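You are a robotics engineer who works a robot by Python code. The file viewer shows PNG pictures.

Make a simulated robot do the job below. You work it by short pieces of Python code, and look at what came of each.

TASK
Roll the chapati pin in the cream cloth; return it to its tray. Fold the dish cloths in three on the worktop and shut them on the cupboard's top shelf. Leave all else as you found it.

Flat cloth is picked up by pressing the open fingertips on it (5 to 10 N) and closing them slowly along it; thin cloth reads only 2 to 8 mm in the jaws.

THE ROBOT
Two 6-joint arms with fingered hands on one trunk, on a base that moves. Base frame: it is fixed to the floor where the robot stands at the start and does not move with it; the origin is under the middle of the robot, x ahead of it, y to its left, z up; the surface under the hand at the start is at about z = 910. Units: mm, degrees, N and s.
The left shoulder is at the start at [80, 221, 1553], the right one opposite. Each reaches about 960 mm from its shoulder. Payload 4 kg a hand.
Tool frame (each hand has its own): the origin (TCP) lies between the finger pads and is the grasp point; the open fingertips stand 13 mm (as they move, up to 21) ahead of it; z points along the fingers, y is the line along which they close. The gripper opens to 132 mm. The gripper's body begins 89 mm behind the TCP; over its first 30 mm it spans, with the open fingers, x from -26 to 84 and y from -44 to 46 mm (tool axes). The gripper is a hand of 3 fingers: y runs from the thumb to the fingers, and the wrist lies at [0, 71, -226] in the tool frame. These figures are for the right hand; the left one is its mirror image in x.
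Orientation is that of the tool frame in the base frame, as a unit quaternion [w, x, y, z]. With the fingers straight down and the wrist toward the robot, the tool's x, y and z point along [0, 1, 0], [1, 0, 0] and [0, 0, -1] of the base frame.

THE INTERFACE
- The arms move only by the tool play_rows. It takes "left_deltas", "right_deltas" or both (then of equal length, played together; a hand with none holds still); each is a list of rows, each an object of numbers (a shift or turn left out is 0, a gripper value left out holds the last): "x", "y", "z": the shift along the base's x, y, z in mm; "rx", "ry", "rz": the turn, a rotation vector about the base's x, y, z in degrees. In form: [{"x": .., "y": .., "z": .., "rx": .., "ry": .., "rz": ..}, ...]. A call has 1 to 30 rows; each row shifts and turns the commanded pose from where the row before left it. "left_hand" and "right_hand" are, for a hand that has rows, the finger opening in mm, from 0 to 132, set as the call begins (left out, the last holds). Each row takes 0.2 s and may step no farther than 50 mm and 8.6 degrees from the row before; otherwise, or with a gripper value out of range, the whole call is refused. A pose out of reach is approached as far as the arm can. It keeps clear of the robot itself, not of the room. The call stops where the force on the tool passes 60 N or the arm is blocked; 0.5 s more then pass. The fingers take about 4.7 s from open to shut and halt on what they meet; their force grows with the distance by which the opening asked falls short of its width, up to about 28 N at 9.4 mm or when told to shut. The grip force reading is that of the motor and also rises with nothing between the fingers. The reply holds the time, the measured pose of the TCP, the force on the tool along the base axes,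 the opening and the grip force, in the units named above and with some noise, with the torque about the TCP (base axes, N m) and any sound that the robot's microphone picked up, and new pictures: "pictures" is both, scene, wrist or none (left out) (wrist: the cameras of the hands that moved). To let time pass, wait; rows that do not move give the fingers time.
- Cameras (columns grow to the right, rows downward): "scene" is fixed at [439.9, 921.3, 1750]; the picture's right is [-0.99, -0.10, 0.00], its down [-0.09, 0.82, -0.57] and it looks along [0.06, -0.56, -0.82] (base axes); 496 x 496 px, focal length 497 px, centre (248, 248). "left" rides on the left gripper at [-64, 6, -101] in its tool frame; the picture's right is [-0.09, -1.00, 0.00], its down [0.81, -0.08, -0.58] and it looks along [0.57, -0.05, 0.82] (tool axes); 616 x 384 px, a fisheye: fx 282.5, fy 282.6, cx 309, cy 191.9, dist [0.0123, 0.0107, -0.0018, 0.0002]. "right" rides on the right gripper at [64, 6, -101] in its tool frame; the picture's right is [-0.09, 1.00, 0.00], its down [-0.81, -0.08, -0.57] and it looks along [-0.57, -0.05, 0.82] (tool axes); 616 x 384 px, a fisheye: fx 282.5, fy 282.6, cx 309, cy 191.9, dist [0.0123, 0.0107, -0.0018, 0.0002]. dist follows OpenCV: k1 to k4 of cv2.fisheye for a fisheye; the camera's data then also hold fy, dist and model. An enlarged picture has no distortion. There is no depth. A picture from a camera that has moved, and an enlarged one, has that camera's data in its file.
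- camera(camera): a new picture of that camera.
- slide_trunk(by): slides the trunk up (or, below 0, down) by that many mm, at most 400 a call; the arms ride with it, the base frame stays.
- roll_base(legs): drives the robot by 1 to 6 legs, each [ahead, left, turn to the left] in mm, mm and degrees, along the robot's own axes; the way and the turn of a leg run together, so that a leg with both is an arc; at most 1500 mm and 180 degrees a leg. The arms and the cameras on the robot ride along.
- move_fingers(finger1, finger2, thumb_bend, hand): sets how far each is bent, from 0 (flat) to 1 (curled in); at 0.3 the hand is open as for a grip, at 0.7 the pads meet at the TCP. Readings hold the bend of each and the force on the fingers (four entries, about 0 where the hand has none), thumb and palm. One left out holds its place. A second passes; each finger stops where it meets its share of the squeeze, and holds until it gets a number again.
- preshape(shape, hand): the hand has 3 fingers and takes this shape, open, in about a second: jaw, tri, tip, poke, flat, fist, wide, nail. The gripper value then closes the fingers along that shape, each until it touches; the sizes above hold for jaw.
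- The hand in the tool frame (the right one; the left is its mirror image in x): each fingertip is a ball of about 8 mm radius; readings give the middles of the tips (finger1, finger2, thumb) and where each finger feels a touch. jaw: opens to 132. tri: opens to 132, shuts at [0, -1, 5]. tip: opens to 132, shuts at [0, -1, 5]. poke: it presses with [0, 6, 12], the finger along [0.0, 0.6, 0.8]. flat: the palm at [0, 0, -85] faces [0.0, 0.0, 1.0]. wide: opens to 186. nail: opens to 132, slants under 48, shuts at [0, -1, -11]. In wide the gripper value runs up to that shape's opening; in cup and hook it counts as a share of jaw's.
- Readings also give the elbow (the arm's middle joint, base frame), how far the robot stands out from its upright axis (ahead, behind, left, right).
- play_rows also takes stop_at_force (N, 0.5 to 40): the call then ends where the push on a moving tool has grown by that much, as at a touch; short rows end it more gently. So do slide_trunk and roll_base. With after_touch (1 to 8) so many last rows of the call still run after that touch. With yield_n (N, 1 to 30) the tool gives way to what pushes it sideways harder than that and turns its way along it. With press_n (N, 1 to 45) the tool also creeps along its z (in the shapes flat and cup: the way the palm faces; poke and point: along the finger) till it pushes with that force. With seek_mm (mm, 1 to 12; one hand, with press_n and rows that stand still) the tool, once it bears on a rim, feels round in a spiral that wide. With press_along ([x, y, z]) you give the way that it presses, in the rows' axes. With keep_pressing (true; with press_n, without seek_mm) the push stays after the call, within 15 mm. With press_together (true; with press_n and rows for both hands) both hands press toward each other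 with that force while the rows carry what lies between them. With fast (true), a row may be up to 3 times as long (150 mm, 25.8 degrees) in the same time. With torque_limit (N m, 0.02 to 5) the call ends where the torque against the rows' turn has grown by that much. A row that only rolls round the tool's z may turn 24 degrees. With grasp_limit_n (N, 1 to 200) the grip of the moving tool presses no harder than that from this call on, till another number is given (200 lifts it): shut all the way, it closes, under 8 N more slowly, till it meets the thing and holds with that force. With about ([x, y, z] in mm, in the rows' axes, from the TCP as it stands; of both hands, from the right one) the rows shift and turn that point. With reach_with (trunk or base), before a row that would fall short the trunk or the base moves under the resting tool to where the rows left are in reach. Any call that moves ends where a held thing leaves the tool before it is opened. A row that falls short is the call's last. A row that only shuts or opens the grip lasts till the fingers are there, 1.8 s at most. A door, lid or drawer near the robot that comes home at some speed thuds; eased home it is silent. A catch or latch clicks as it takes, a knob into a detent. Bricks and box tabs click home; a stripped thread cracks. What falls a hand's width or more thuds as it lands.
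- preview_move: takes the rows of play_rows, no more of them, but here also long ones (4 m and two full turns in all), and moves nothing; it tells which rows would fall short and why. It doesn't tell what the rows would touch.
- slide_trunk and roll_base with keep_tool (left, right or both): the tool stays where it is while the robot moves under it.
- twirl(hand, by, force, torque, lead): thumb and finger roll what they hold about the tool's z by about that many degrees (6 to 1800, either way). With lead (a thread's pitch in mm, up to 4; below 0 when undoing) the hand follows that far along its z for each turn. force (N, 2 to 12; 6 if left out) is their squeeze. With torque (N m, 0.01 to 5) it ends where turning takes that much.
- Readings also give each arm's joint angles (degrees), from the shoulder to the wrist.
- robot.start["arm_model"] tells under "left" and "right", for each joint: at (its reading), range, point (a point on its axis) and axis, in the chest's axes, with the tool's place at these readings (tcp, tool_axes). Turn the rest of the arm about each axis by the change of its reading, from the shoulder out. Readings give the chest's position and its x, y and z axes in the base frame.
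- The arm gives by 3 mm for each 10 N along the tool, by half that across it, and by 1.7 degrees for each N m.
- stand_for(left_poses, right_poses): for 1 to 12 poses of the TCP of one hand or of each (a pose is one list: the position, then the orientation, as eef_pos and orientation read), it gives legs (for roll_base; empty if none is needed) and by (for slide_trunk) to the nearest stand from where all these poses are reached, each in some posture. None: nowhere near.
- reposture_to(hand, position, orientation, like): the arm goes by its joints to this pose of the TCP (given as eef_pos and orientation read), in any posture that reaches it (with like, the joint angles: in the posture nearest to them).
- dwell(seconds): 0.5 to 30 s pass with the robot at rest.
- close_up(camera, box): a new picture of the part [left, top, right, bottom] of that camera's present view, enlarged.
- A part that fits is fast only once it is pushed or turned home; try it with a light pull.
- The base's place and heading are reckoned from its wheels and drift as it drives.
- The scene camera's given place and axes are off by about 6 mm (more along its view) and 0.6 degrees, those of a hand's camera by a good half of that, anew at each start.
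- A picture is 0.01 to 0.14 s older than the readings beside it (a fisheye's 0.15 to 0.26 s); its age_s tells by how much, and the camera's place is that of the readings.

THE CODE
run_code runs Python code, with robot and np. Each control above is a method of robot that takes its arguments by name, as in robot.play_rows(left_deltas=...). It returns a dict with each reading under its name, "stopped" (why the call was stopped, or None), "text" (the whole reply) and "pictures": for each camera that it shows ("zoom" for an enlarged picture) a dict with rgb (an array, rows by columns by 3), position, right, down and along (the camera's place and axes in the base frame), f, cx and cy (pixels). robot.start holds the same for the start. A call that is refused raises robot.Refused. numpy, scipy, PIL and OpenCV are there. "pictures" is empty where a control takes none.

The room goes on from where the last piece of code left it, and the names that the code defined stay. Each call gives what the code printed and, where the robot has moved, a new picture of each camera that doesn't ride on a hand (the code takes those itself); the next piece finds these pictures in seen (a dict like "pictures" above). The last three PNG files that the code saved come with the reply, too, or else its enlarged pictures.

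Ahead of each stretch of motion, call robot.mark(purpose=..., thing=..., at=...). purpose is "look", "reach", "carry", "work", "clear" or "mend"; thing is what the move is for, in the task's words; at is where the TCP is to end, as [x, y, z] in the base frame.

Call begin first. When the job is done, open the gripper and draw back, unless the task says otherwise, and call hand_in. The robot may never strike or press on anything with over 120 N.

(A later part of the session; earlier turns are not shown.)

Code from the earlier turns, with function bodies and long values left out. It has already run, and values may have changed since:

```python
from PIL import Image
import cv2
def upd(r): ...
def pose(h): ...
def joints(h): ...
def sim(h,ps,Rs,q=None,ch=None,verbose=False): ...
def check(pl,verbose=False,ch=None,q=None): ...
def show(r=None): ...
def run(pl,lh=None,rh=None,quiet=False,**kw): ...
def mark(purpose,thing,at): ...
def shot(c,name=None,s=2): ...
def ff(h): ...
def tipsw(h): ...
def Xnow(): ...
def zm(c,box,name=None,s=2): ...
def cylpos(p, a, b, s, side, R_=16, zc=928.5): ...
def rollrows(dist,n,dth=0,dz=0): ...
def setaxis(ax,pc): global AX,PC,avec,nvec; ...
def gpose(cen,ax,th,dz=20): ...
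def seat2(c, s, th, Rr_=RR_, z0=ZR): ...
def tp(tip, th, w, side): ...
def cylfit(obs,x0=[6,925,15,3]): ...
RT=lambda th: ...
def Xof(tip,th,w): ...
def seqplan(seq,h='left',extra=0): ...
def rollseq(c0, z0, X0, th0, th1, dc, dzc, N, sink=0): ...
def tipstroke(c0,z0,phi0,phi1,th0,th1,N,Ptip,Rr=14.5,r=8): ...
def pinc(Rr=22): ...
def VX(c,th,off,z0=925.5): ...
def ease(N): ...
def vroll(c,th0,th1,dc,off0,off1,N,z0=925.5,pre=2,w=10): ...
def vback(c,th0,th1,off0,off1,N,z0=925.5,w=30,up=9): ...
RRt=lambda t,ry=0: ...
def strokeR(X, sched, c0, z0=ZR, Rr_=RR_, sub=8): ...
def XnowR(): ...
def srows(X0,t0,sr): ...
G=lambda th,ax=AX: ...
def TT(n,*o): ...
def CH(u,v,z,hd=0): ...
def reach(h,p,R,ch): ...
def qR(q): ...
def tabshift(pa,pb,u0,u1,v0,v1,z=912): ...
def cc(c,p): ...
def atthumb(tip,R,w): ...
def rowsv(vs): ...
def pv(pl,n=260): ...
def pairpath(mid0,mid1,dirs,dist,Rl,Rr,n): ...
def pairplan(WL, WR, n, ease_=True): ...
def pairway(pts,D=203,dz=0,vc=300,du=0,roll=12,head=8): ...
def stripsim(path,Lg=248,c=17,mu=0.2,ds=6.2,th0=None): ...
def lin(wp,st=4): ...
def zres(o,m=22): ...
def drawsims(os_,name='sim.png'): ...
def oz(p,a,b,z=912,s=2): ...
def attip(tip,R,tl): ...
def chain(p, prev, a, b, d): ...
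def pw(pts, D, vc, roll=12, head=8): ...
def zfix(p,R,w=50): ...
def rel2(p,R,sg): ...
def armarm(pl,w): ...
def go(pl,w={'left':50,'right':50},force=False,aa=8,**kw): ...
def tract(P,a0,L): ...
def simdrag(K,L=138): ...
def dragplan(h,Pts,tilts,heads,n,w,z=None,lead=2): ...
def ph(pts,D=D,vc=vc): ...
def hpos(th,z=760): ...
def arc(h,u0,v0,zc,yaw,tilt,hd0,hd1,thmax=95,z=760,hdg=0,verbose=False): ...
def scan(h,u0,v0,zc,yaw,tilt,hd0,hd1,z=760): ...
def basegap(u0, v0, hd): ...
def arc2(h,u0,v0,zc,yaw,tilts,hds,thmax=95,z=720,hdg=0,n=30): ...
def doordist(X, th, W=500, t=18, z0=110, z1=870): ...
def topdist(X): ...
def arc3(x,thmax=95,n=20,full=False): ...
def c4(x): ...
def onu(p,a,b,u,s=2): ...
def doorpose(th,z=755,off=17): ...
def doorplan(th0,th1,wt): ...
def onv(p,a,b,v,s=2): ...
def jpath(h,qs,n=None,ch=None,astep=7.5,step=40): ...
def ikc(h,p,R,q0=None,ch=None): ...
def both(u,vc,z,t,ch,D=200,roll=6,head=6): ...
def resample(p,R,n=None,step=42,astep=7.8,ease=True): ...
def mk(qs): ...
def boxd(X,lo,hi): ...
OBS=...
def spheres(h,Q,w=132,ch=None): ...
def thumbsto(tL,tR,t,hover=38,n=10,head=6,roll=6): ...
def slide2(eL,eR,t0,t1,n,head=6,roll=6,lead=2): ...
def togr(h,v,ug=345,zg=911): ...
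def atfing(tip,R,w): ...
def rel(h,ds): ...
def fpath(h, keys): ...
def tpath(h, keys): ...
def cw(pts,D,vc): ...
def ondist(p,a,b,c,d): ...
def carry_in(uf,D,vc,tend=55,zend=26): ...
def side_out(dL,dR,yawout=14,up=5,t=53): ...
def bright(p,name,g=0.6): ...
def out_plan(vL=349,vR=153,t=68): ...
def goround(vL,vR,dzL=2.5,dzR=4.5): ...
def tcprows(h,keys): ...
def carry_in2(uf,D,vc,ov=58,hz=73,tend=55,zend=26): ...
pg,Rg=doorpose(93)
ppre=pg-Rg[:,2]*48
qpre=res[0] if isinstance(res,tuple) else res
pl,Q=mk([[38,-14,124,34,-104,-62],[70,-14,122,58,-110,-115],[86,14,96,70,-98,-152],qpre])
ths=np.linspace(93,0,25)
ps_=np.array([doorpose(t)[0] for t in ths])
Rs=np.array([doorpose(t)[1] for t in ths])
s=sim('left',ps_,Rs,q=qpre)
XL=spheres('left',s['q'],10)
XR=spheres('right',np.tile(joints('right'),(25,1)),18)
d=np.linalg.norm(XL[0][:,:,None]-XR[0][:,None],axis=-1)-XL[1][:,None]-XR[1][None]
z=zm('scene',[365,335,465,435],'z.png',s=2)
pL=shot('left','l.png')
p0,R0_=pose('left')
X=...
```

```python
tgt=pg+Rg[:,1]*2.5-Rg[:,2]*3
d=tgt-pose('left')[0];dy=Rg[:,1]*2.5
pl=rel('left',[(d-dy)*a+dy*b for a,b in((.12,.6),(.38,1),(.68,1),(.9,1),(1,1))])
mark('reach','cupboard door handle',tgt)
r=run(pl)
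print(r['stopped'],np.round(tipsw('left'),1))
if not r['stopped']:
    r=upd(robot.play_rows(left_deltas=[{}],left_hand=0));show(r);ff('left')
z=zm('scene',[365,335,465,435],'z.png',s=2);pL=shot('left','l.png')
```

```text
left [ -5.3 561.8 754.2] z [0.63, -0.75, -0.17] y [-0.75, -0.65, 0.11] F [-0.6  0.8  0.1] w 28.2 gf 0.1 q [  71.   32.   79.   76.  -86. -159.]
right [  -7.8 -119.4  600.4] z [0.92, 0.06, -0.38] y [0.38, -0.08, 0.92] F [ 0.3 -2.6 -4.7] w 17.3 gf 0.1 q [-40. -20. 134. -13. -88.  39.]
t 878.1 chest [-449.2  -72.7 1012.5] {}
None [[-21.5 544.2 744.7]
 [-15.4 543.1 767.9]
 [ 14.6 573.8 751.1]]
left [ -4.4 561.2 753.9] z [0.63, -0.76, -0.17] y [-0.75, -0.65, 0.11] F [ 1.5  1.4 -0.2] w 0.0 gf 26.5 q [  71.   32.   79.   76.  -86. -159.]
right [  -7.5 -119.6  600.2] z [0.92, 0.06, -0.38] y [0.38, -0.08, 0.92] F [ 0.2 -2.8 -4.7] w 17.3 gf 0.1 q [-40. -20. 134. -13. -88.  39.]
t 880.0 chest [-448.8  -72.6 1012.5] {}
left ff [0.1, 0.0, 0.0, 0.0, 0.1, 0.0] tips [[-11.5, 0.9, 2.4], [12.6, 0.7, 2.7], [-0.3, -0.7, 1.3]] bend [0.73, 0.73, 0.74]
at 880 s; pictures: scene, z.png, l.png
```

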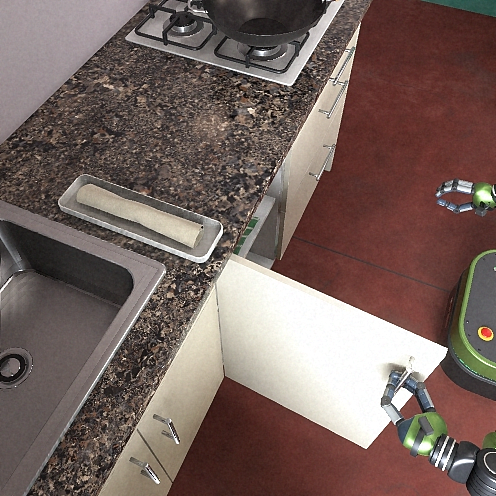

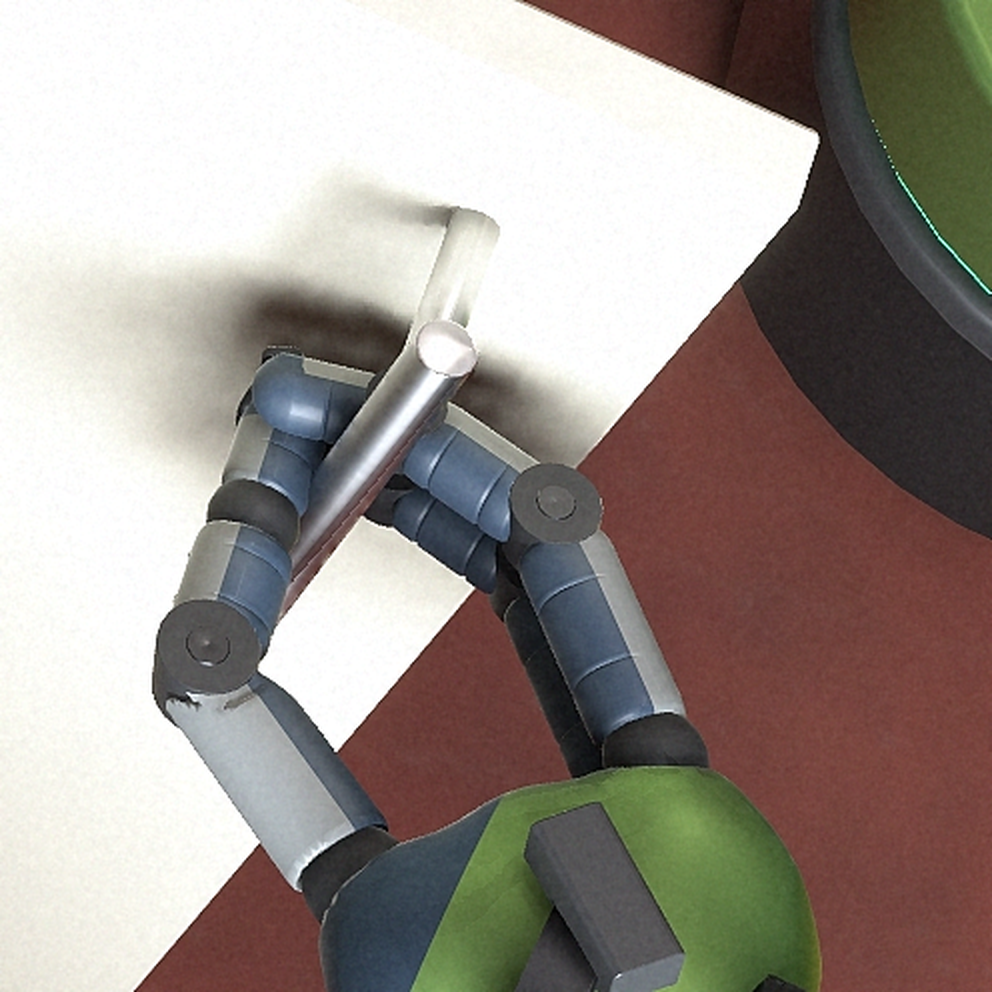

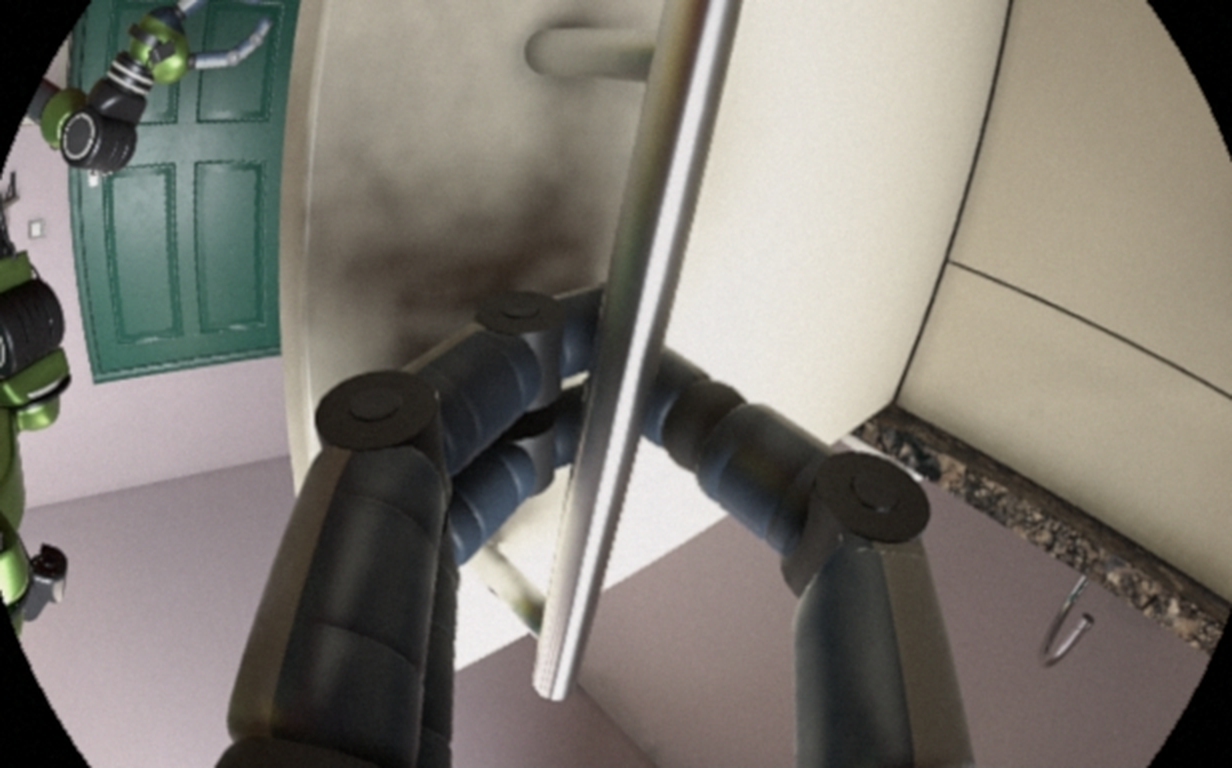

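```python
wt=[.15,.35,.6,.85]+[1]*19+[.85,.7,.55,.4,.25,.12]
pl,ths=doorplan(93,4,wt);print(np.round(ths,1))
mark('work','cupboard door',pl['left']['ps'][-1])
ok=check(pl) and pv(pl)
if ok:
    r=run(pl);print(r['text'][:1500])
    z=zm('scene',[235,130,335,230],'z.png',s=2);pL=shot('left','l.png')
```

```text
[92.4 91.1 88.9 85.7 82.  78.2 74.5 70.8 67.  63.3 59.6 55.8 52.1 48.4 44.6 40.9 37.1 33.4 29.7 25.9 22.2 18.5 14.7 11.5  8.9  6.9  5.4  4.4  4. ]
left rows 29 maxerr 0.2 margin [36. 63. 19. 88. 29. 12.] qend [ -7.  26.  88. -31. -41. -64.] dq 8 minelbow z 636 minwrist z 798
left [375.2  54.9 752. ] z [0.88, -0.45, -0.17] y [-0.44, -0.89, 0.1] F [ 1.5  1.6 -0.1] w 0.0 gf 28.4 q [ -7.  26.  90. -30. -41. -64.]
right [  -7.6 -120.1  600.2] z [0.92, 0.06, -0.38] y [0.38, -0.08, 0.92] F [ 0.2 -2.7 -4.8] w 17.3 gf 0.1 q [-40. -20. 134. -13. -88.  39.]
t 886.2 chest [-447.9  -74.2 1012.5] {}
time: 886.2
left_eef_pos: [373.8, -63.7, 752.0]
left_orientation: [0.278, 0.722, -0.257, 0.579]
left_wrist_force: [1.9, 1.1, -0.1]
left_wrist_torque: [-0.02, 0.0, -0.17]
left_grip_width: 0.0
left_gripper_force: 28.4
left_shape: jaw
left_bend: [0.73, 0.74, 0.75]
left_finger forces: [0.1, 0.0, 0.0, 0.0, 0.0, 0.0]
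left_fingertips: [[-10.9, -0.1, 3.3], [12.3, 0.1, 2.2], [-0.4, -0.6, -0.6]]
left_joint angles: [-7.0, 25.5, 0.0, 89.5, -29.9, -41.0, -64.4]
left_elbow: [-131.0, 177.0, 690.0]
right_eef_pos: [-44.3, -111.9, 600.2]
right_orientation: [0.422, 0.682, 0.473, 0.366]
right_wrist_force: [-0.6, -2.6, -4.8]
right_wrist_torque: [0.1, -0.66, 0.33]
right_grip_width: 17.3
right_gripper_force: 0.1
right_shape: jaw
right_bend: [0.64, 0.64, 0.65]
right_finger forces: [0.0, 0.0, 0.1, 0.0, 0.1, 0.1]
right_fingertips: [[12.3, 17.1, 5.9], [-12.3, 16.9, 4.4], [-0.3, -18.4, 4.2]]
right_joint angles: [-40.3, -20.3, 0.0, 134.1, -13.4, -88.5, 38.7]
right_elbow: [-525.9, -203.0, 648.0]
left joints allow a turn about the tool's z of: [40.0, -290.0]
trunk travel left (down, up): [-265.0, 575.0]
robot x, y, heading: [-453.7, 64.8, -17.0]
stands out: [840.0, 290.0, 300.0, 360.0]
chest position: [-448.9, 67.8, 1012.5]
chest axes: [[0.9562, -0.2928, -0.0023], [0.2928, 0.9562, 0.0], [0.0022, -0.0007, 1.0]]
at 886 s; pictures: scene, z.png, l.png
```

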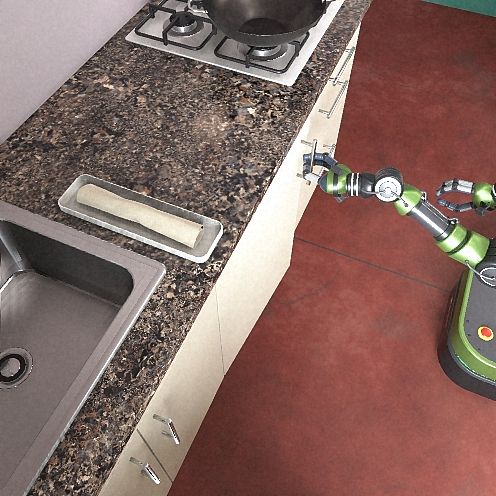

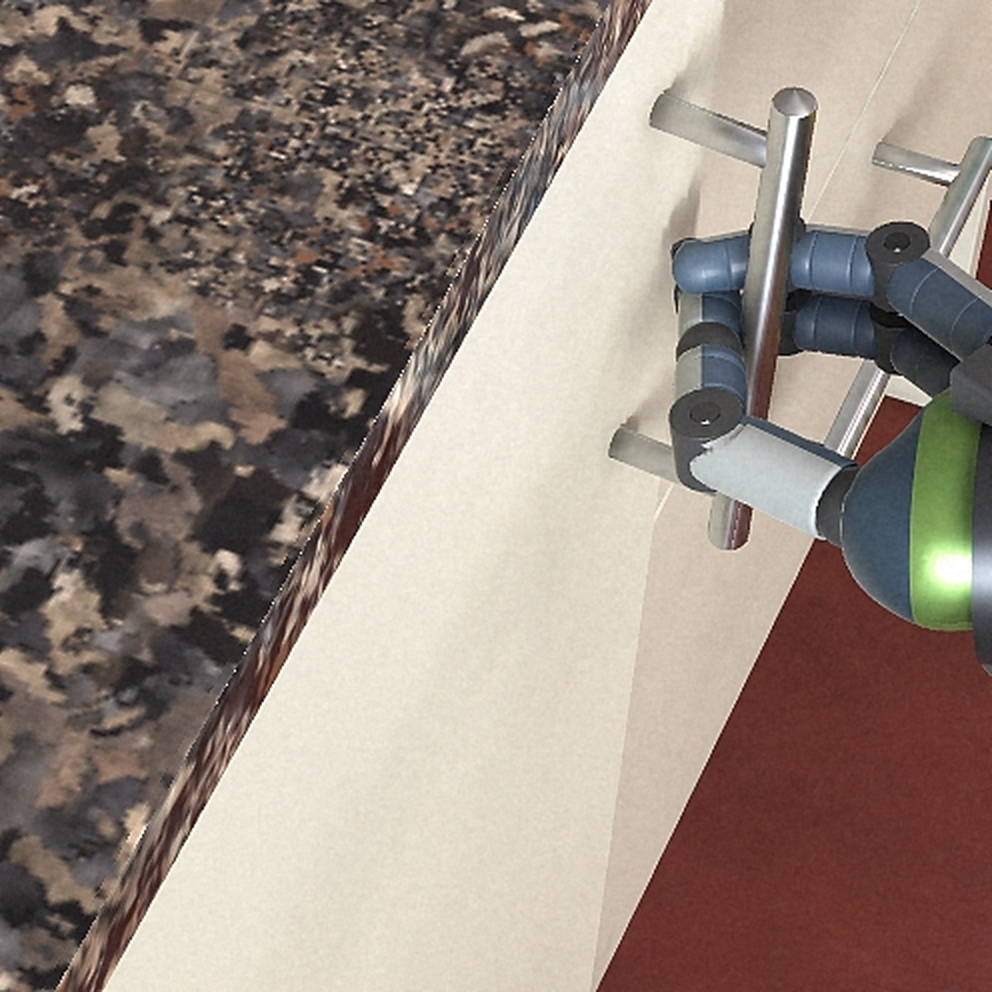

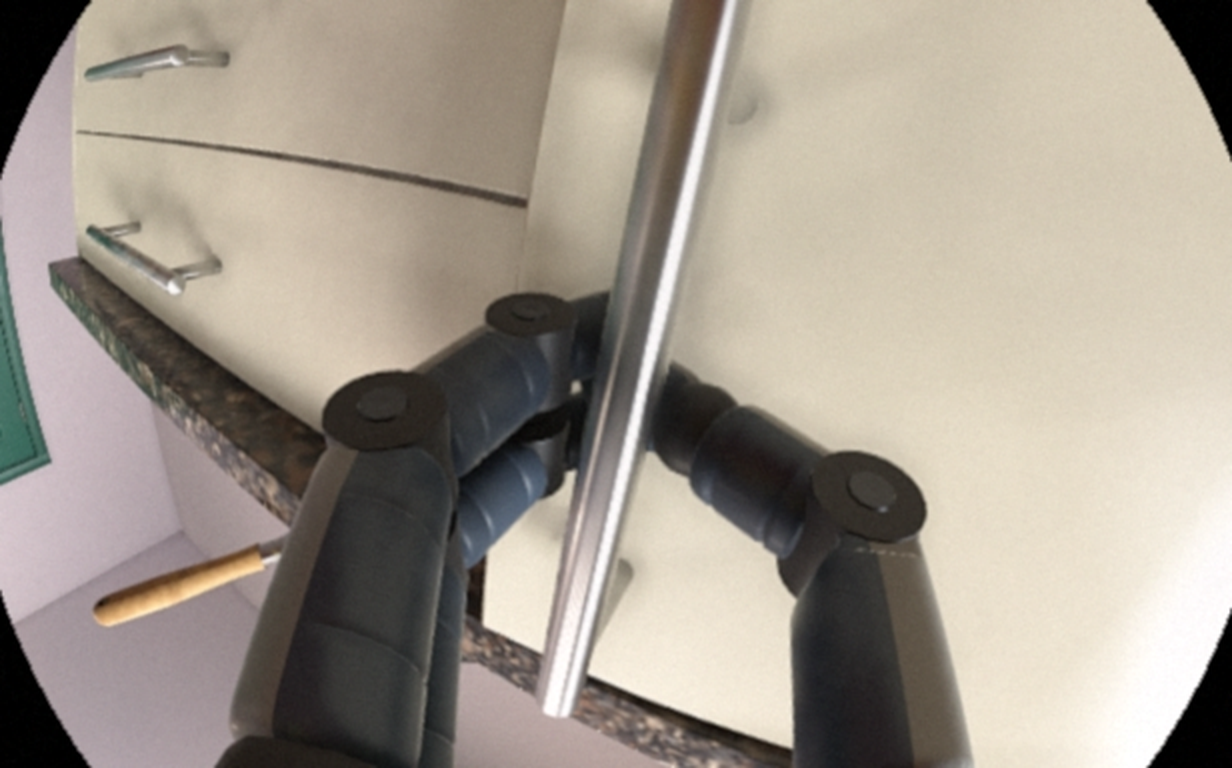

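```python
us=[4,9,14,19,24,29,33.5,37.5,41,44,46.5,48.5,50.5,52.5,54,55.5]
pl=rel('left',[(a,-min(a,35)/35*2,0) for a in us])
mark('work','cupboard door',pose('left')[0]+[49,-2,0])
r=run(pl,stop_at_force=4);print([l for l in r['text'].split('\n') if 'sound' in l or 'stop' in l or 'hear' in l or 'click' in l])
print(np.round(tipsw('left'),1))
z=zm('scene',[235,130,335,230],'z.png',s=2);pL=shot('left','l.png')
```

```text
STOPPED stopped in row 12 (left hand): the force on the tool changed by as much as was asked; the commanded pose now lies on the row's line, as far along as the tool got
left [418.2  52.6 752.3] z [0.88, -0.45, -0.17] y [-0.44, -0.89, 0.1] F [-0.3  0.1  0.3] w 0.0 gf 28.2 q [ -7.  32.  78. -32. -37. -61.]
right [  -7.6 -120.1  600.3] z [0.92, 0.06, -0.38] y [0.38, -0.08, 0.92] F [ 0.4 -2.6 -4.9] w 17.3 gf 0.0 q [-40. -20. 134. -13. -88.  39.]
t 889.1 chest [-448.2  -74.2 1012.5] {'heard': 'click'}
['heard: click', "stopped in row 12 (left hand): the force on the tool changed by as much as was asked; the commanded pose now lies on the row's line, as far along as the tool got"]
[[419.   51.1 741. ]
 [422.5  51.6 763.6]
 [417.9  53.4 752. ]]
at 889 s; pictures: scene, z.png, l.png
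```

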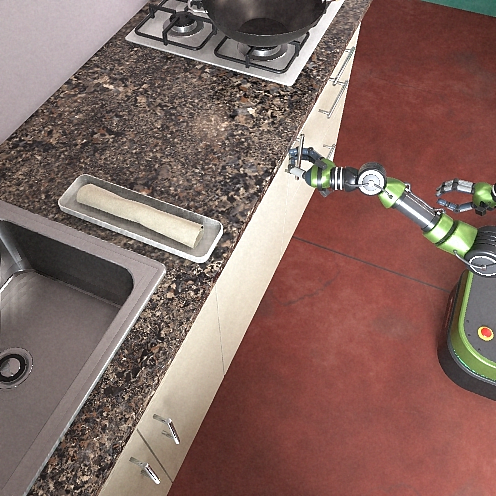

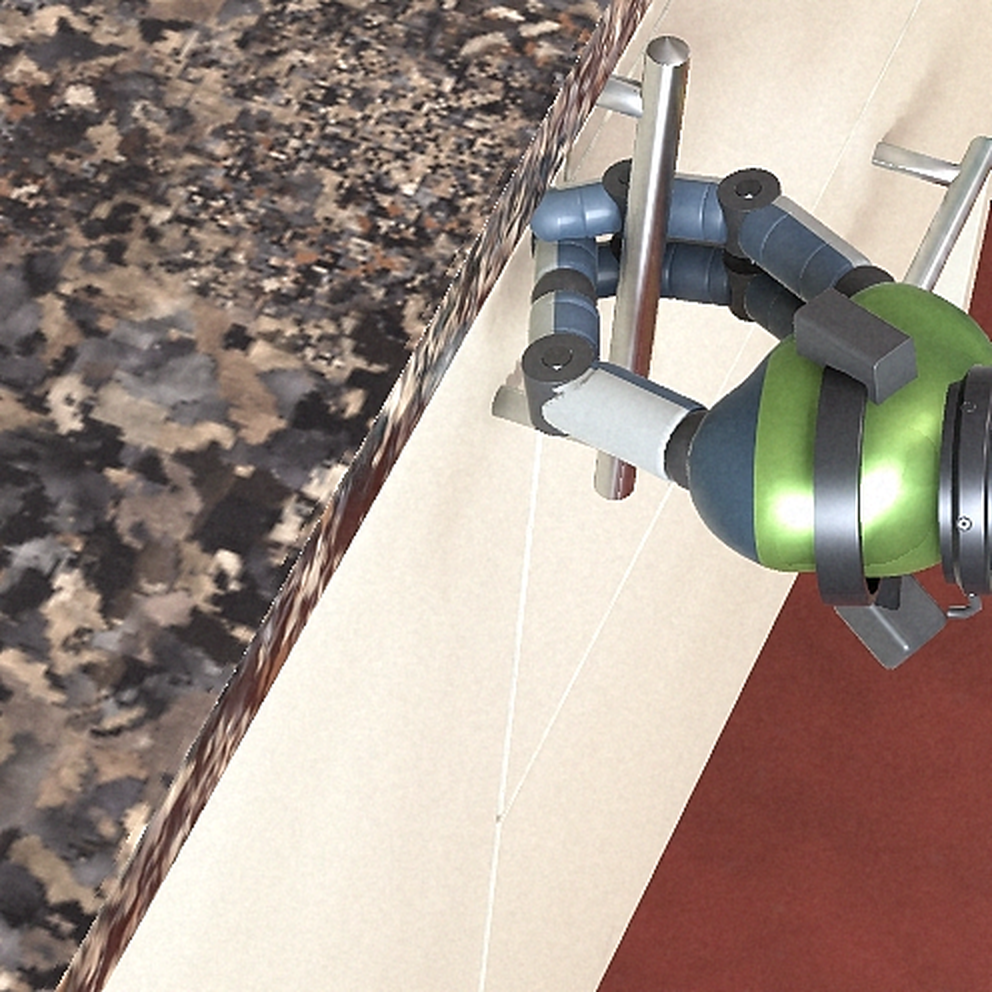

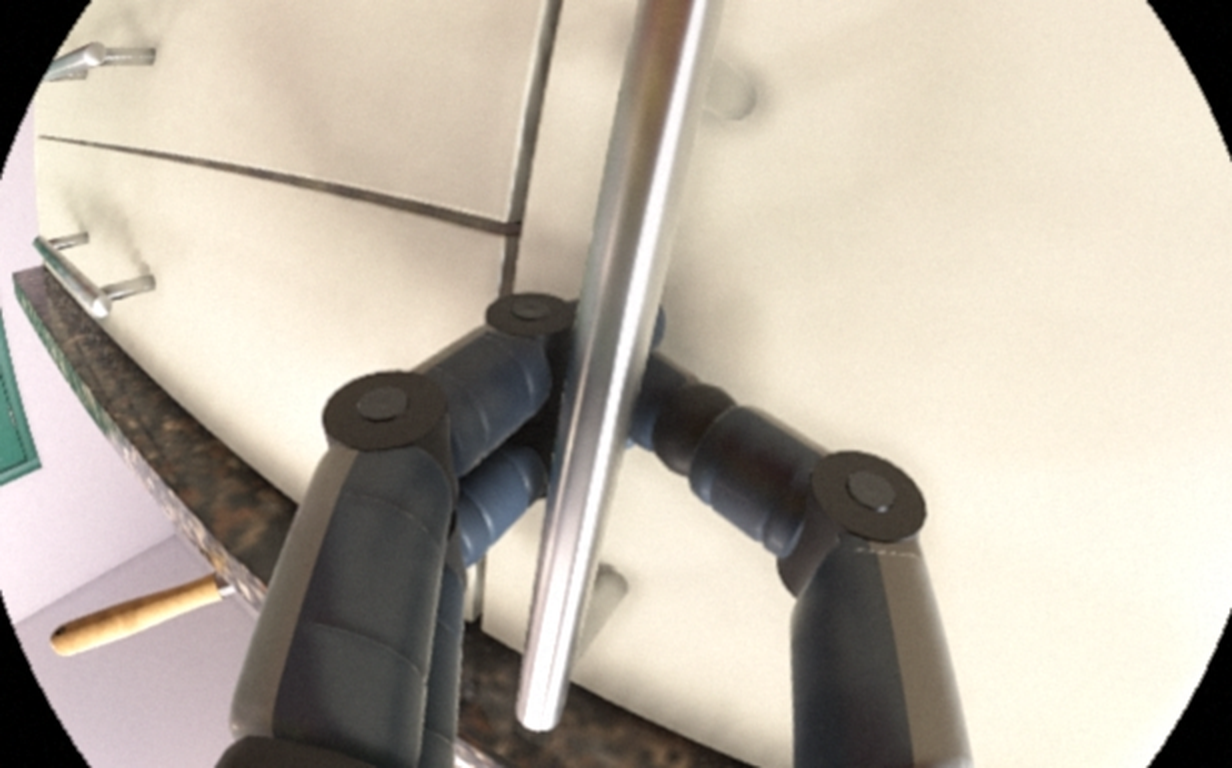

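```python
print('bar',oz(z,668,50,838),oz(z,614,488,672))
p0,R0_=pose('left');d=-R0_[:,2]*10+R0_[:,1]*4
pl=rel('left',[d*a for a in (.4,.8,1,1,1,1,1,1)])
mark('clear','cupboard door handle',p0+d)
r=run(pl,lh=38);print(np.round(tipsw('left'),1))
z=zm('scene',[235,130,335,230],'z.png',s=2);pL=shot('left','l.png')
```

```text
bar [399.  56. 838.] [397.  59. 672.]
left [405.8  52.6 754.7] z [0.88, -0.45, -0.17] y [-0.44, -0.89, 0.1] F [-6.3 -1.8  0.8] w 36.7 gf 0.0 q [ -7.  30.  82. -32. -39. -62.]
right [  -7.9 -120.3  600.5] z [0.92, 0.06, -0.38] y [0.38, -0.09, 0.92] F [ 0.3 -2.8 -5. ] w 17.3 gf 0.0 q [-40. -20. 134. -13. -88.  39.]
t 891.3 chest [-449.1  -74.5 1012.5] {}
[[396.1  25.5 745. ]
 [401.6  26.2 768.2]
 [421.1  74.6 751.6]]
at 891 s; pictures: scene, z.png, l.png
```

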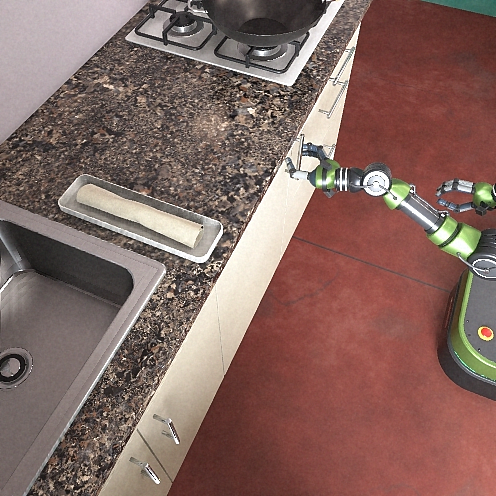

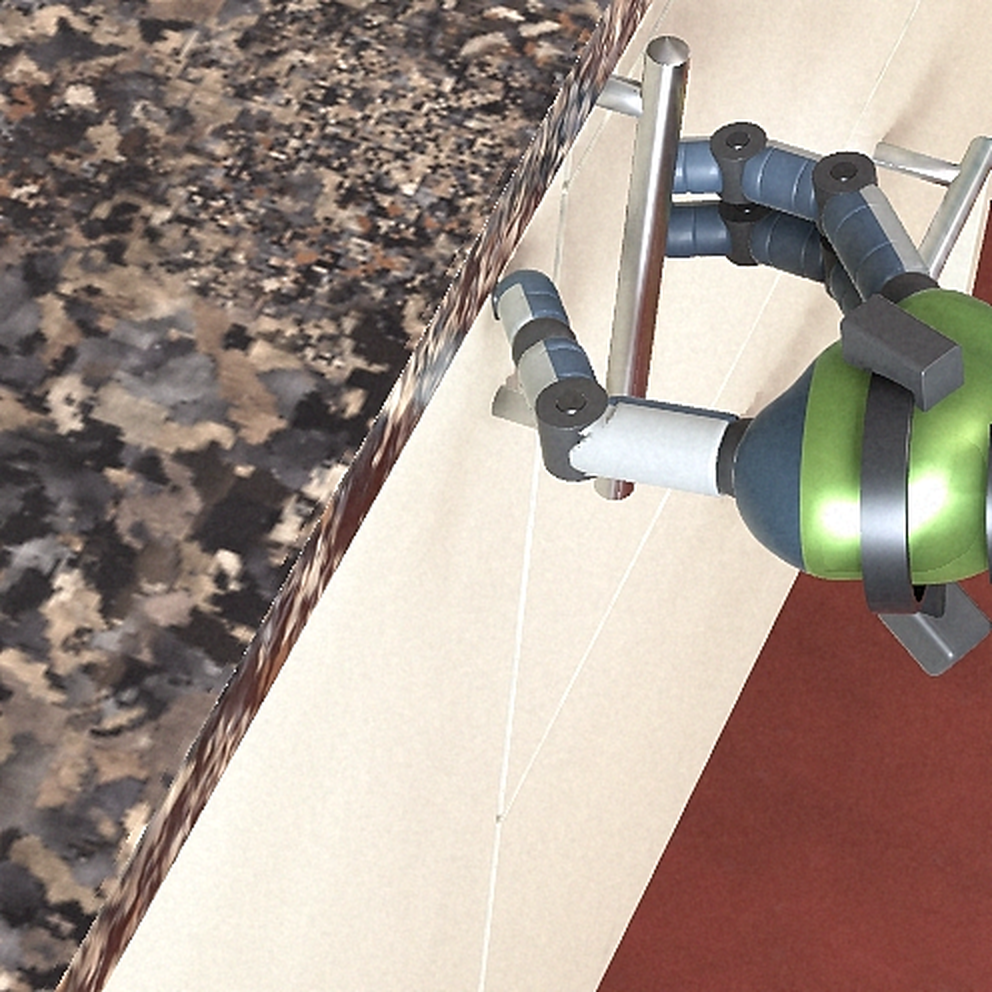

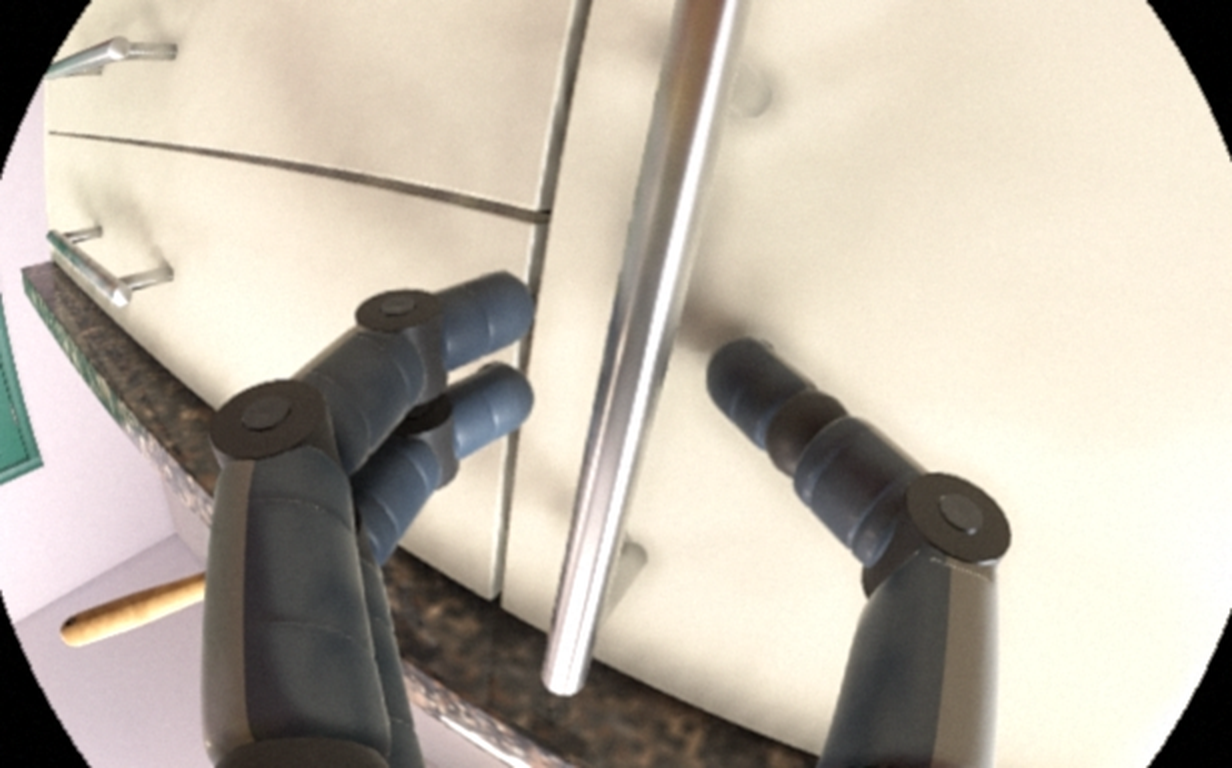

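```python
p0,R0_=pose('left');dz_=R0_[:,2].copy();dz_[2]=0;dz_/=np.linalg.norm(dz_)
ds=[-dz_*a for a in (8,26,52,84,116,144,164,172)]
pl=rel('left',ds)
mark('clear','cupboard door handle',pl['left']['ps'][-1])
if check(pl) and pv(pl):
    r=run(pl,lh=60)
z=zm('scene',[235,130,335,230],'z.png',s=2);pL=shot('left','l.png')
zt=zm('scene',[50,130,230,310],'zt.png',s=2)
print('bar',oz(z,668,50,838))
```

```text
left rows 8 maxerr 0.1 margin [101.  75.  33. 133.  70.  92.] qend [  2.   9. 114. -14. -45. -80.] dq 6 minelbow z 648 minwrist z 801
left [254.7 132.5 753.9] z [0.88, -0.45, -0.18] y [-0.44, -0.89, 0.1] F [ 0.6 -0.   0.2] w 59.3 gf 0.1 q [  2.   8. 115. -14. -46. -80.]
right [  -7.7 -120.   600.3] z [0.92, 0.06, -0.38] y [0.38, -0.08, 0.92] F [ 0.5 -2.9 -4.5] w 17.3 gf 0.1 q [-40. -20. 134. -13. -88.  39.]
t 893.5 chest [-448.8  -74.1 1012.5] {}
bar [399.  56. 838.]
at 893 s; pictures: scene, z.png, l.png, zt.png
```

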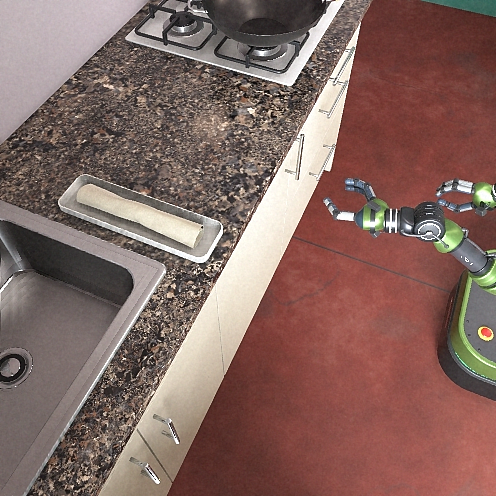

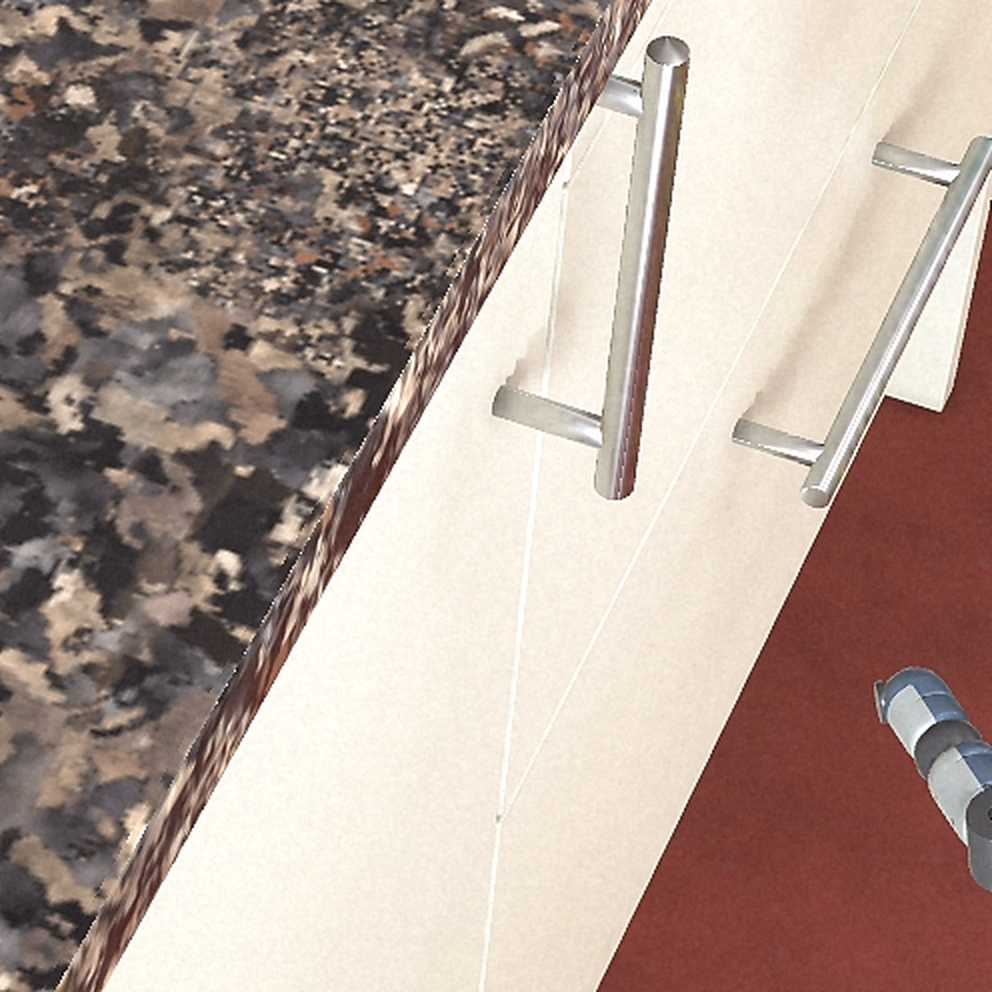

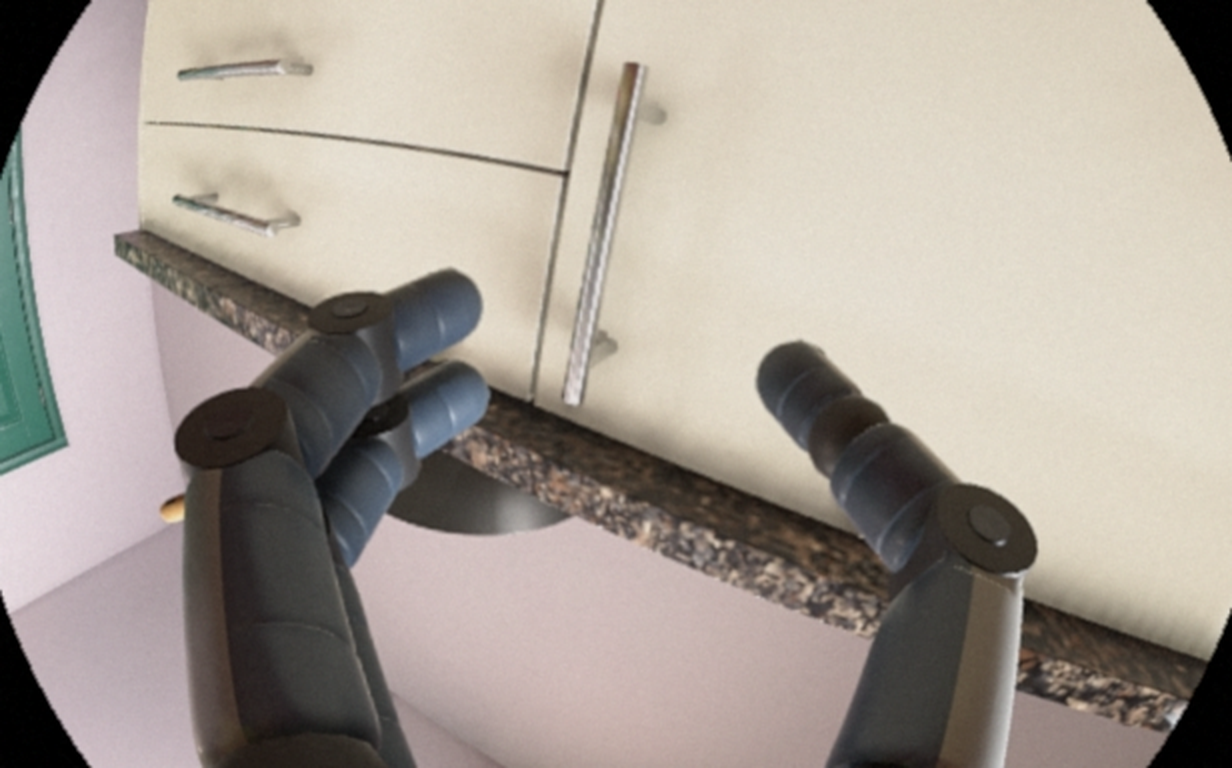

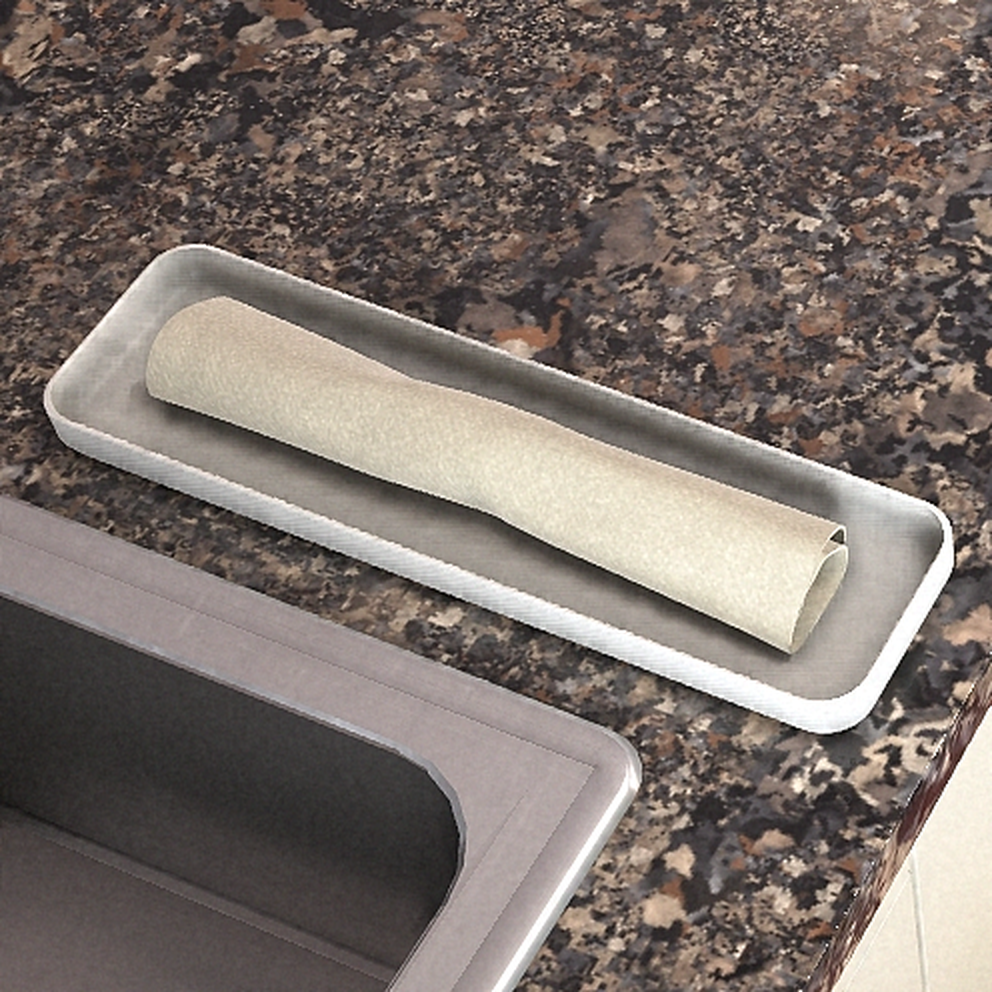

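```python
a=robot.start['pictures']['scene']['rgb'].astype(np.uint8);b=robot.camera(camera='scene')['pictures']['scene']['rgb'].astype(np.uint8)
Image.fromarray(cv2.resize(np.hstack([a,b]),None,fx=1.6,fy=1.6,interpolation=cv2.INTER_CUBIC)).save('cmp.png')
```

```text
at 893 s; pictures: cmp.png
```

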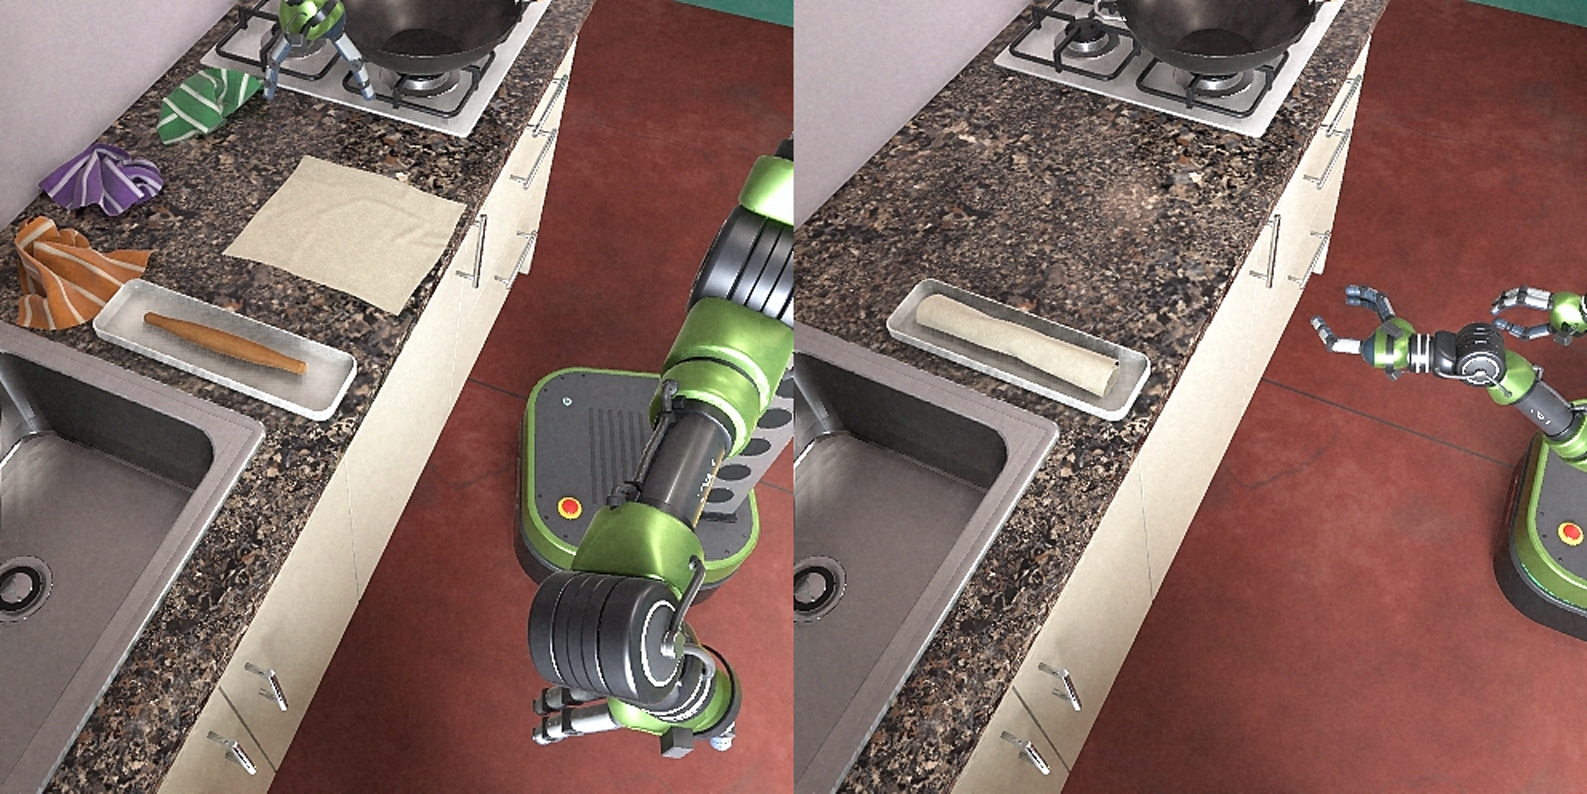

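Request:
hand_in()

```text
Handed in.
```

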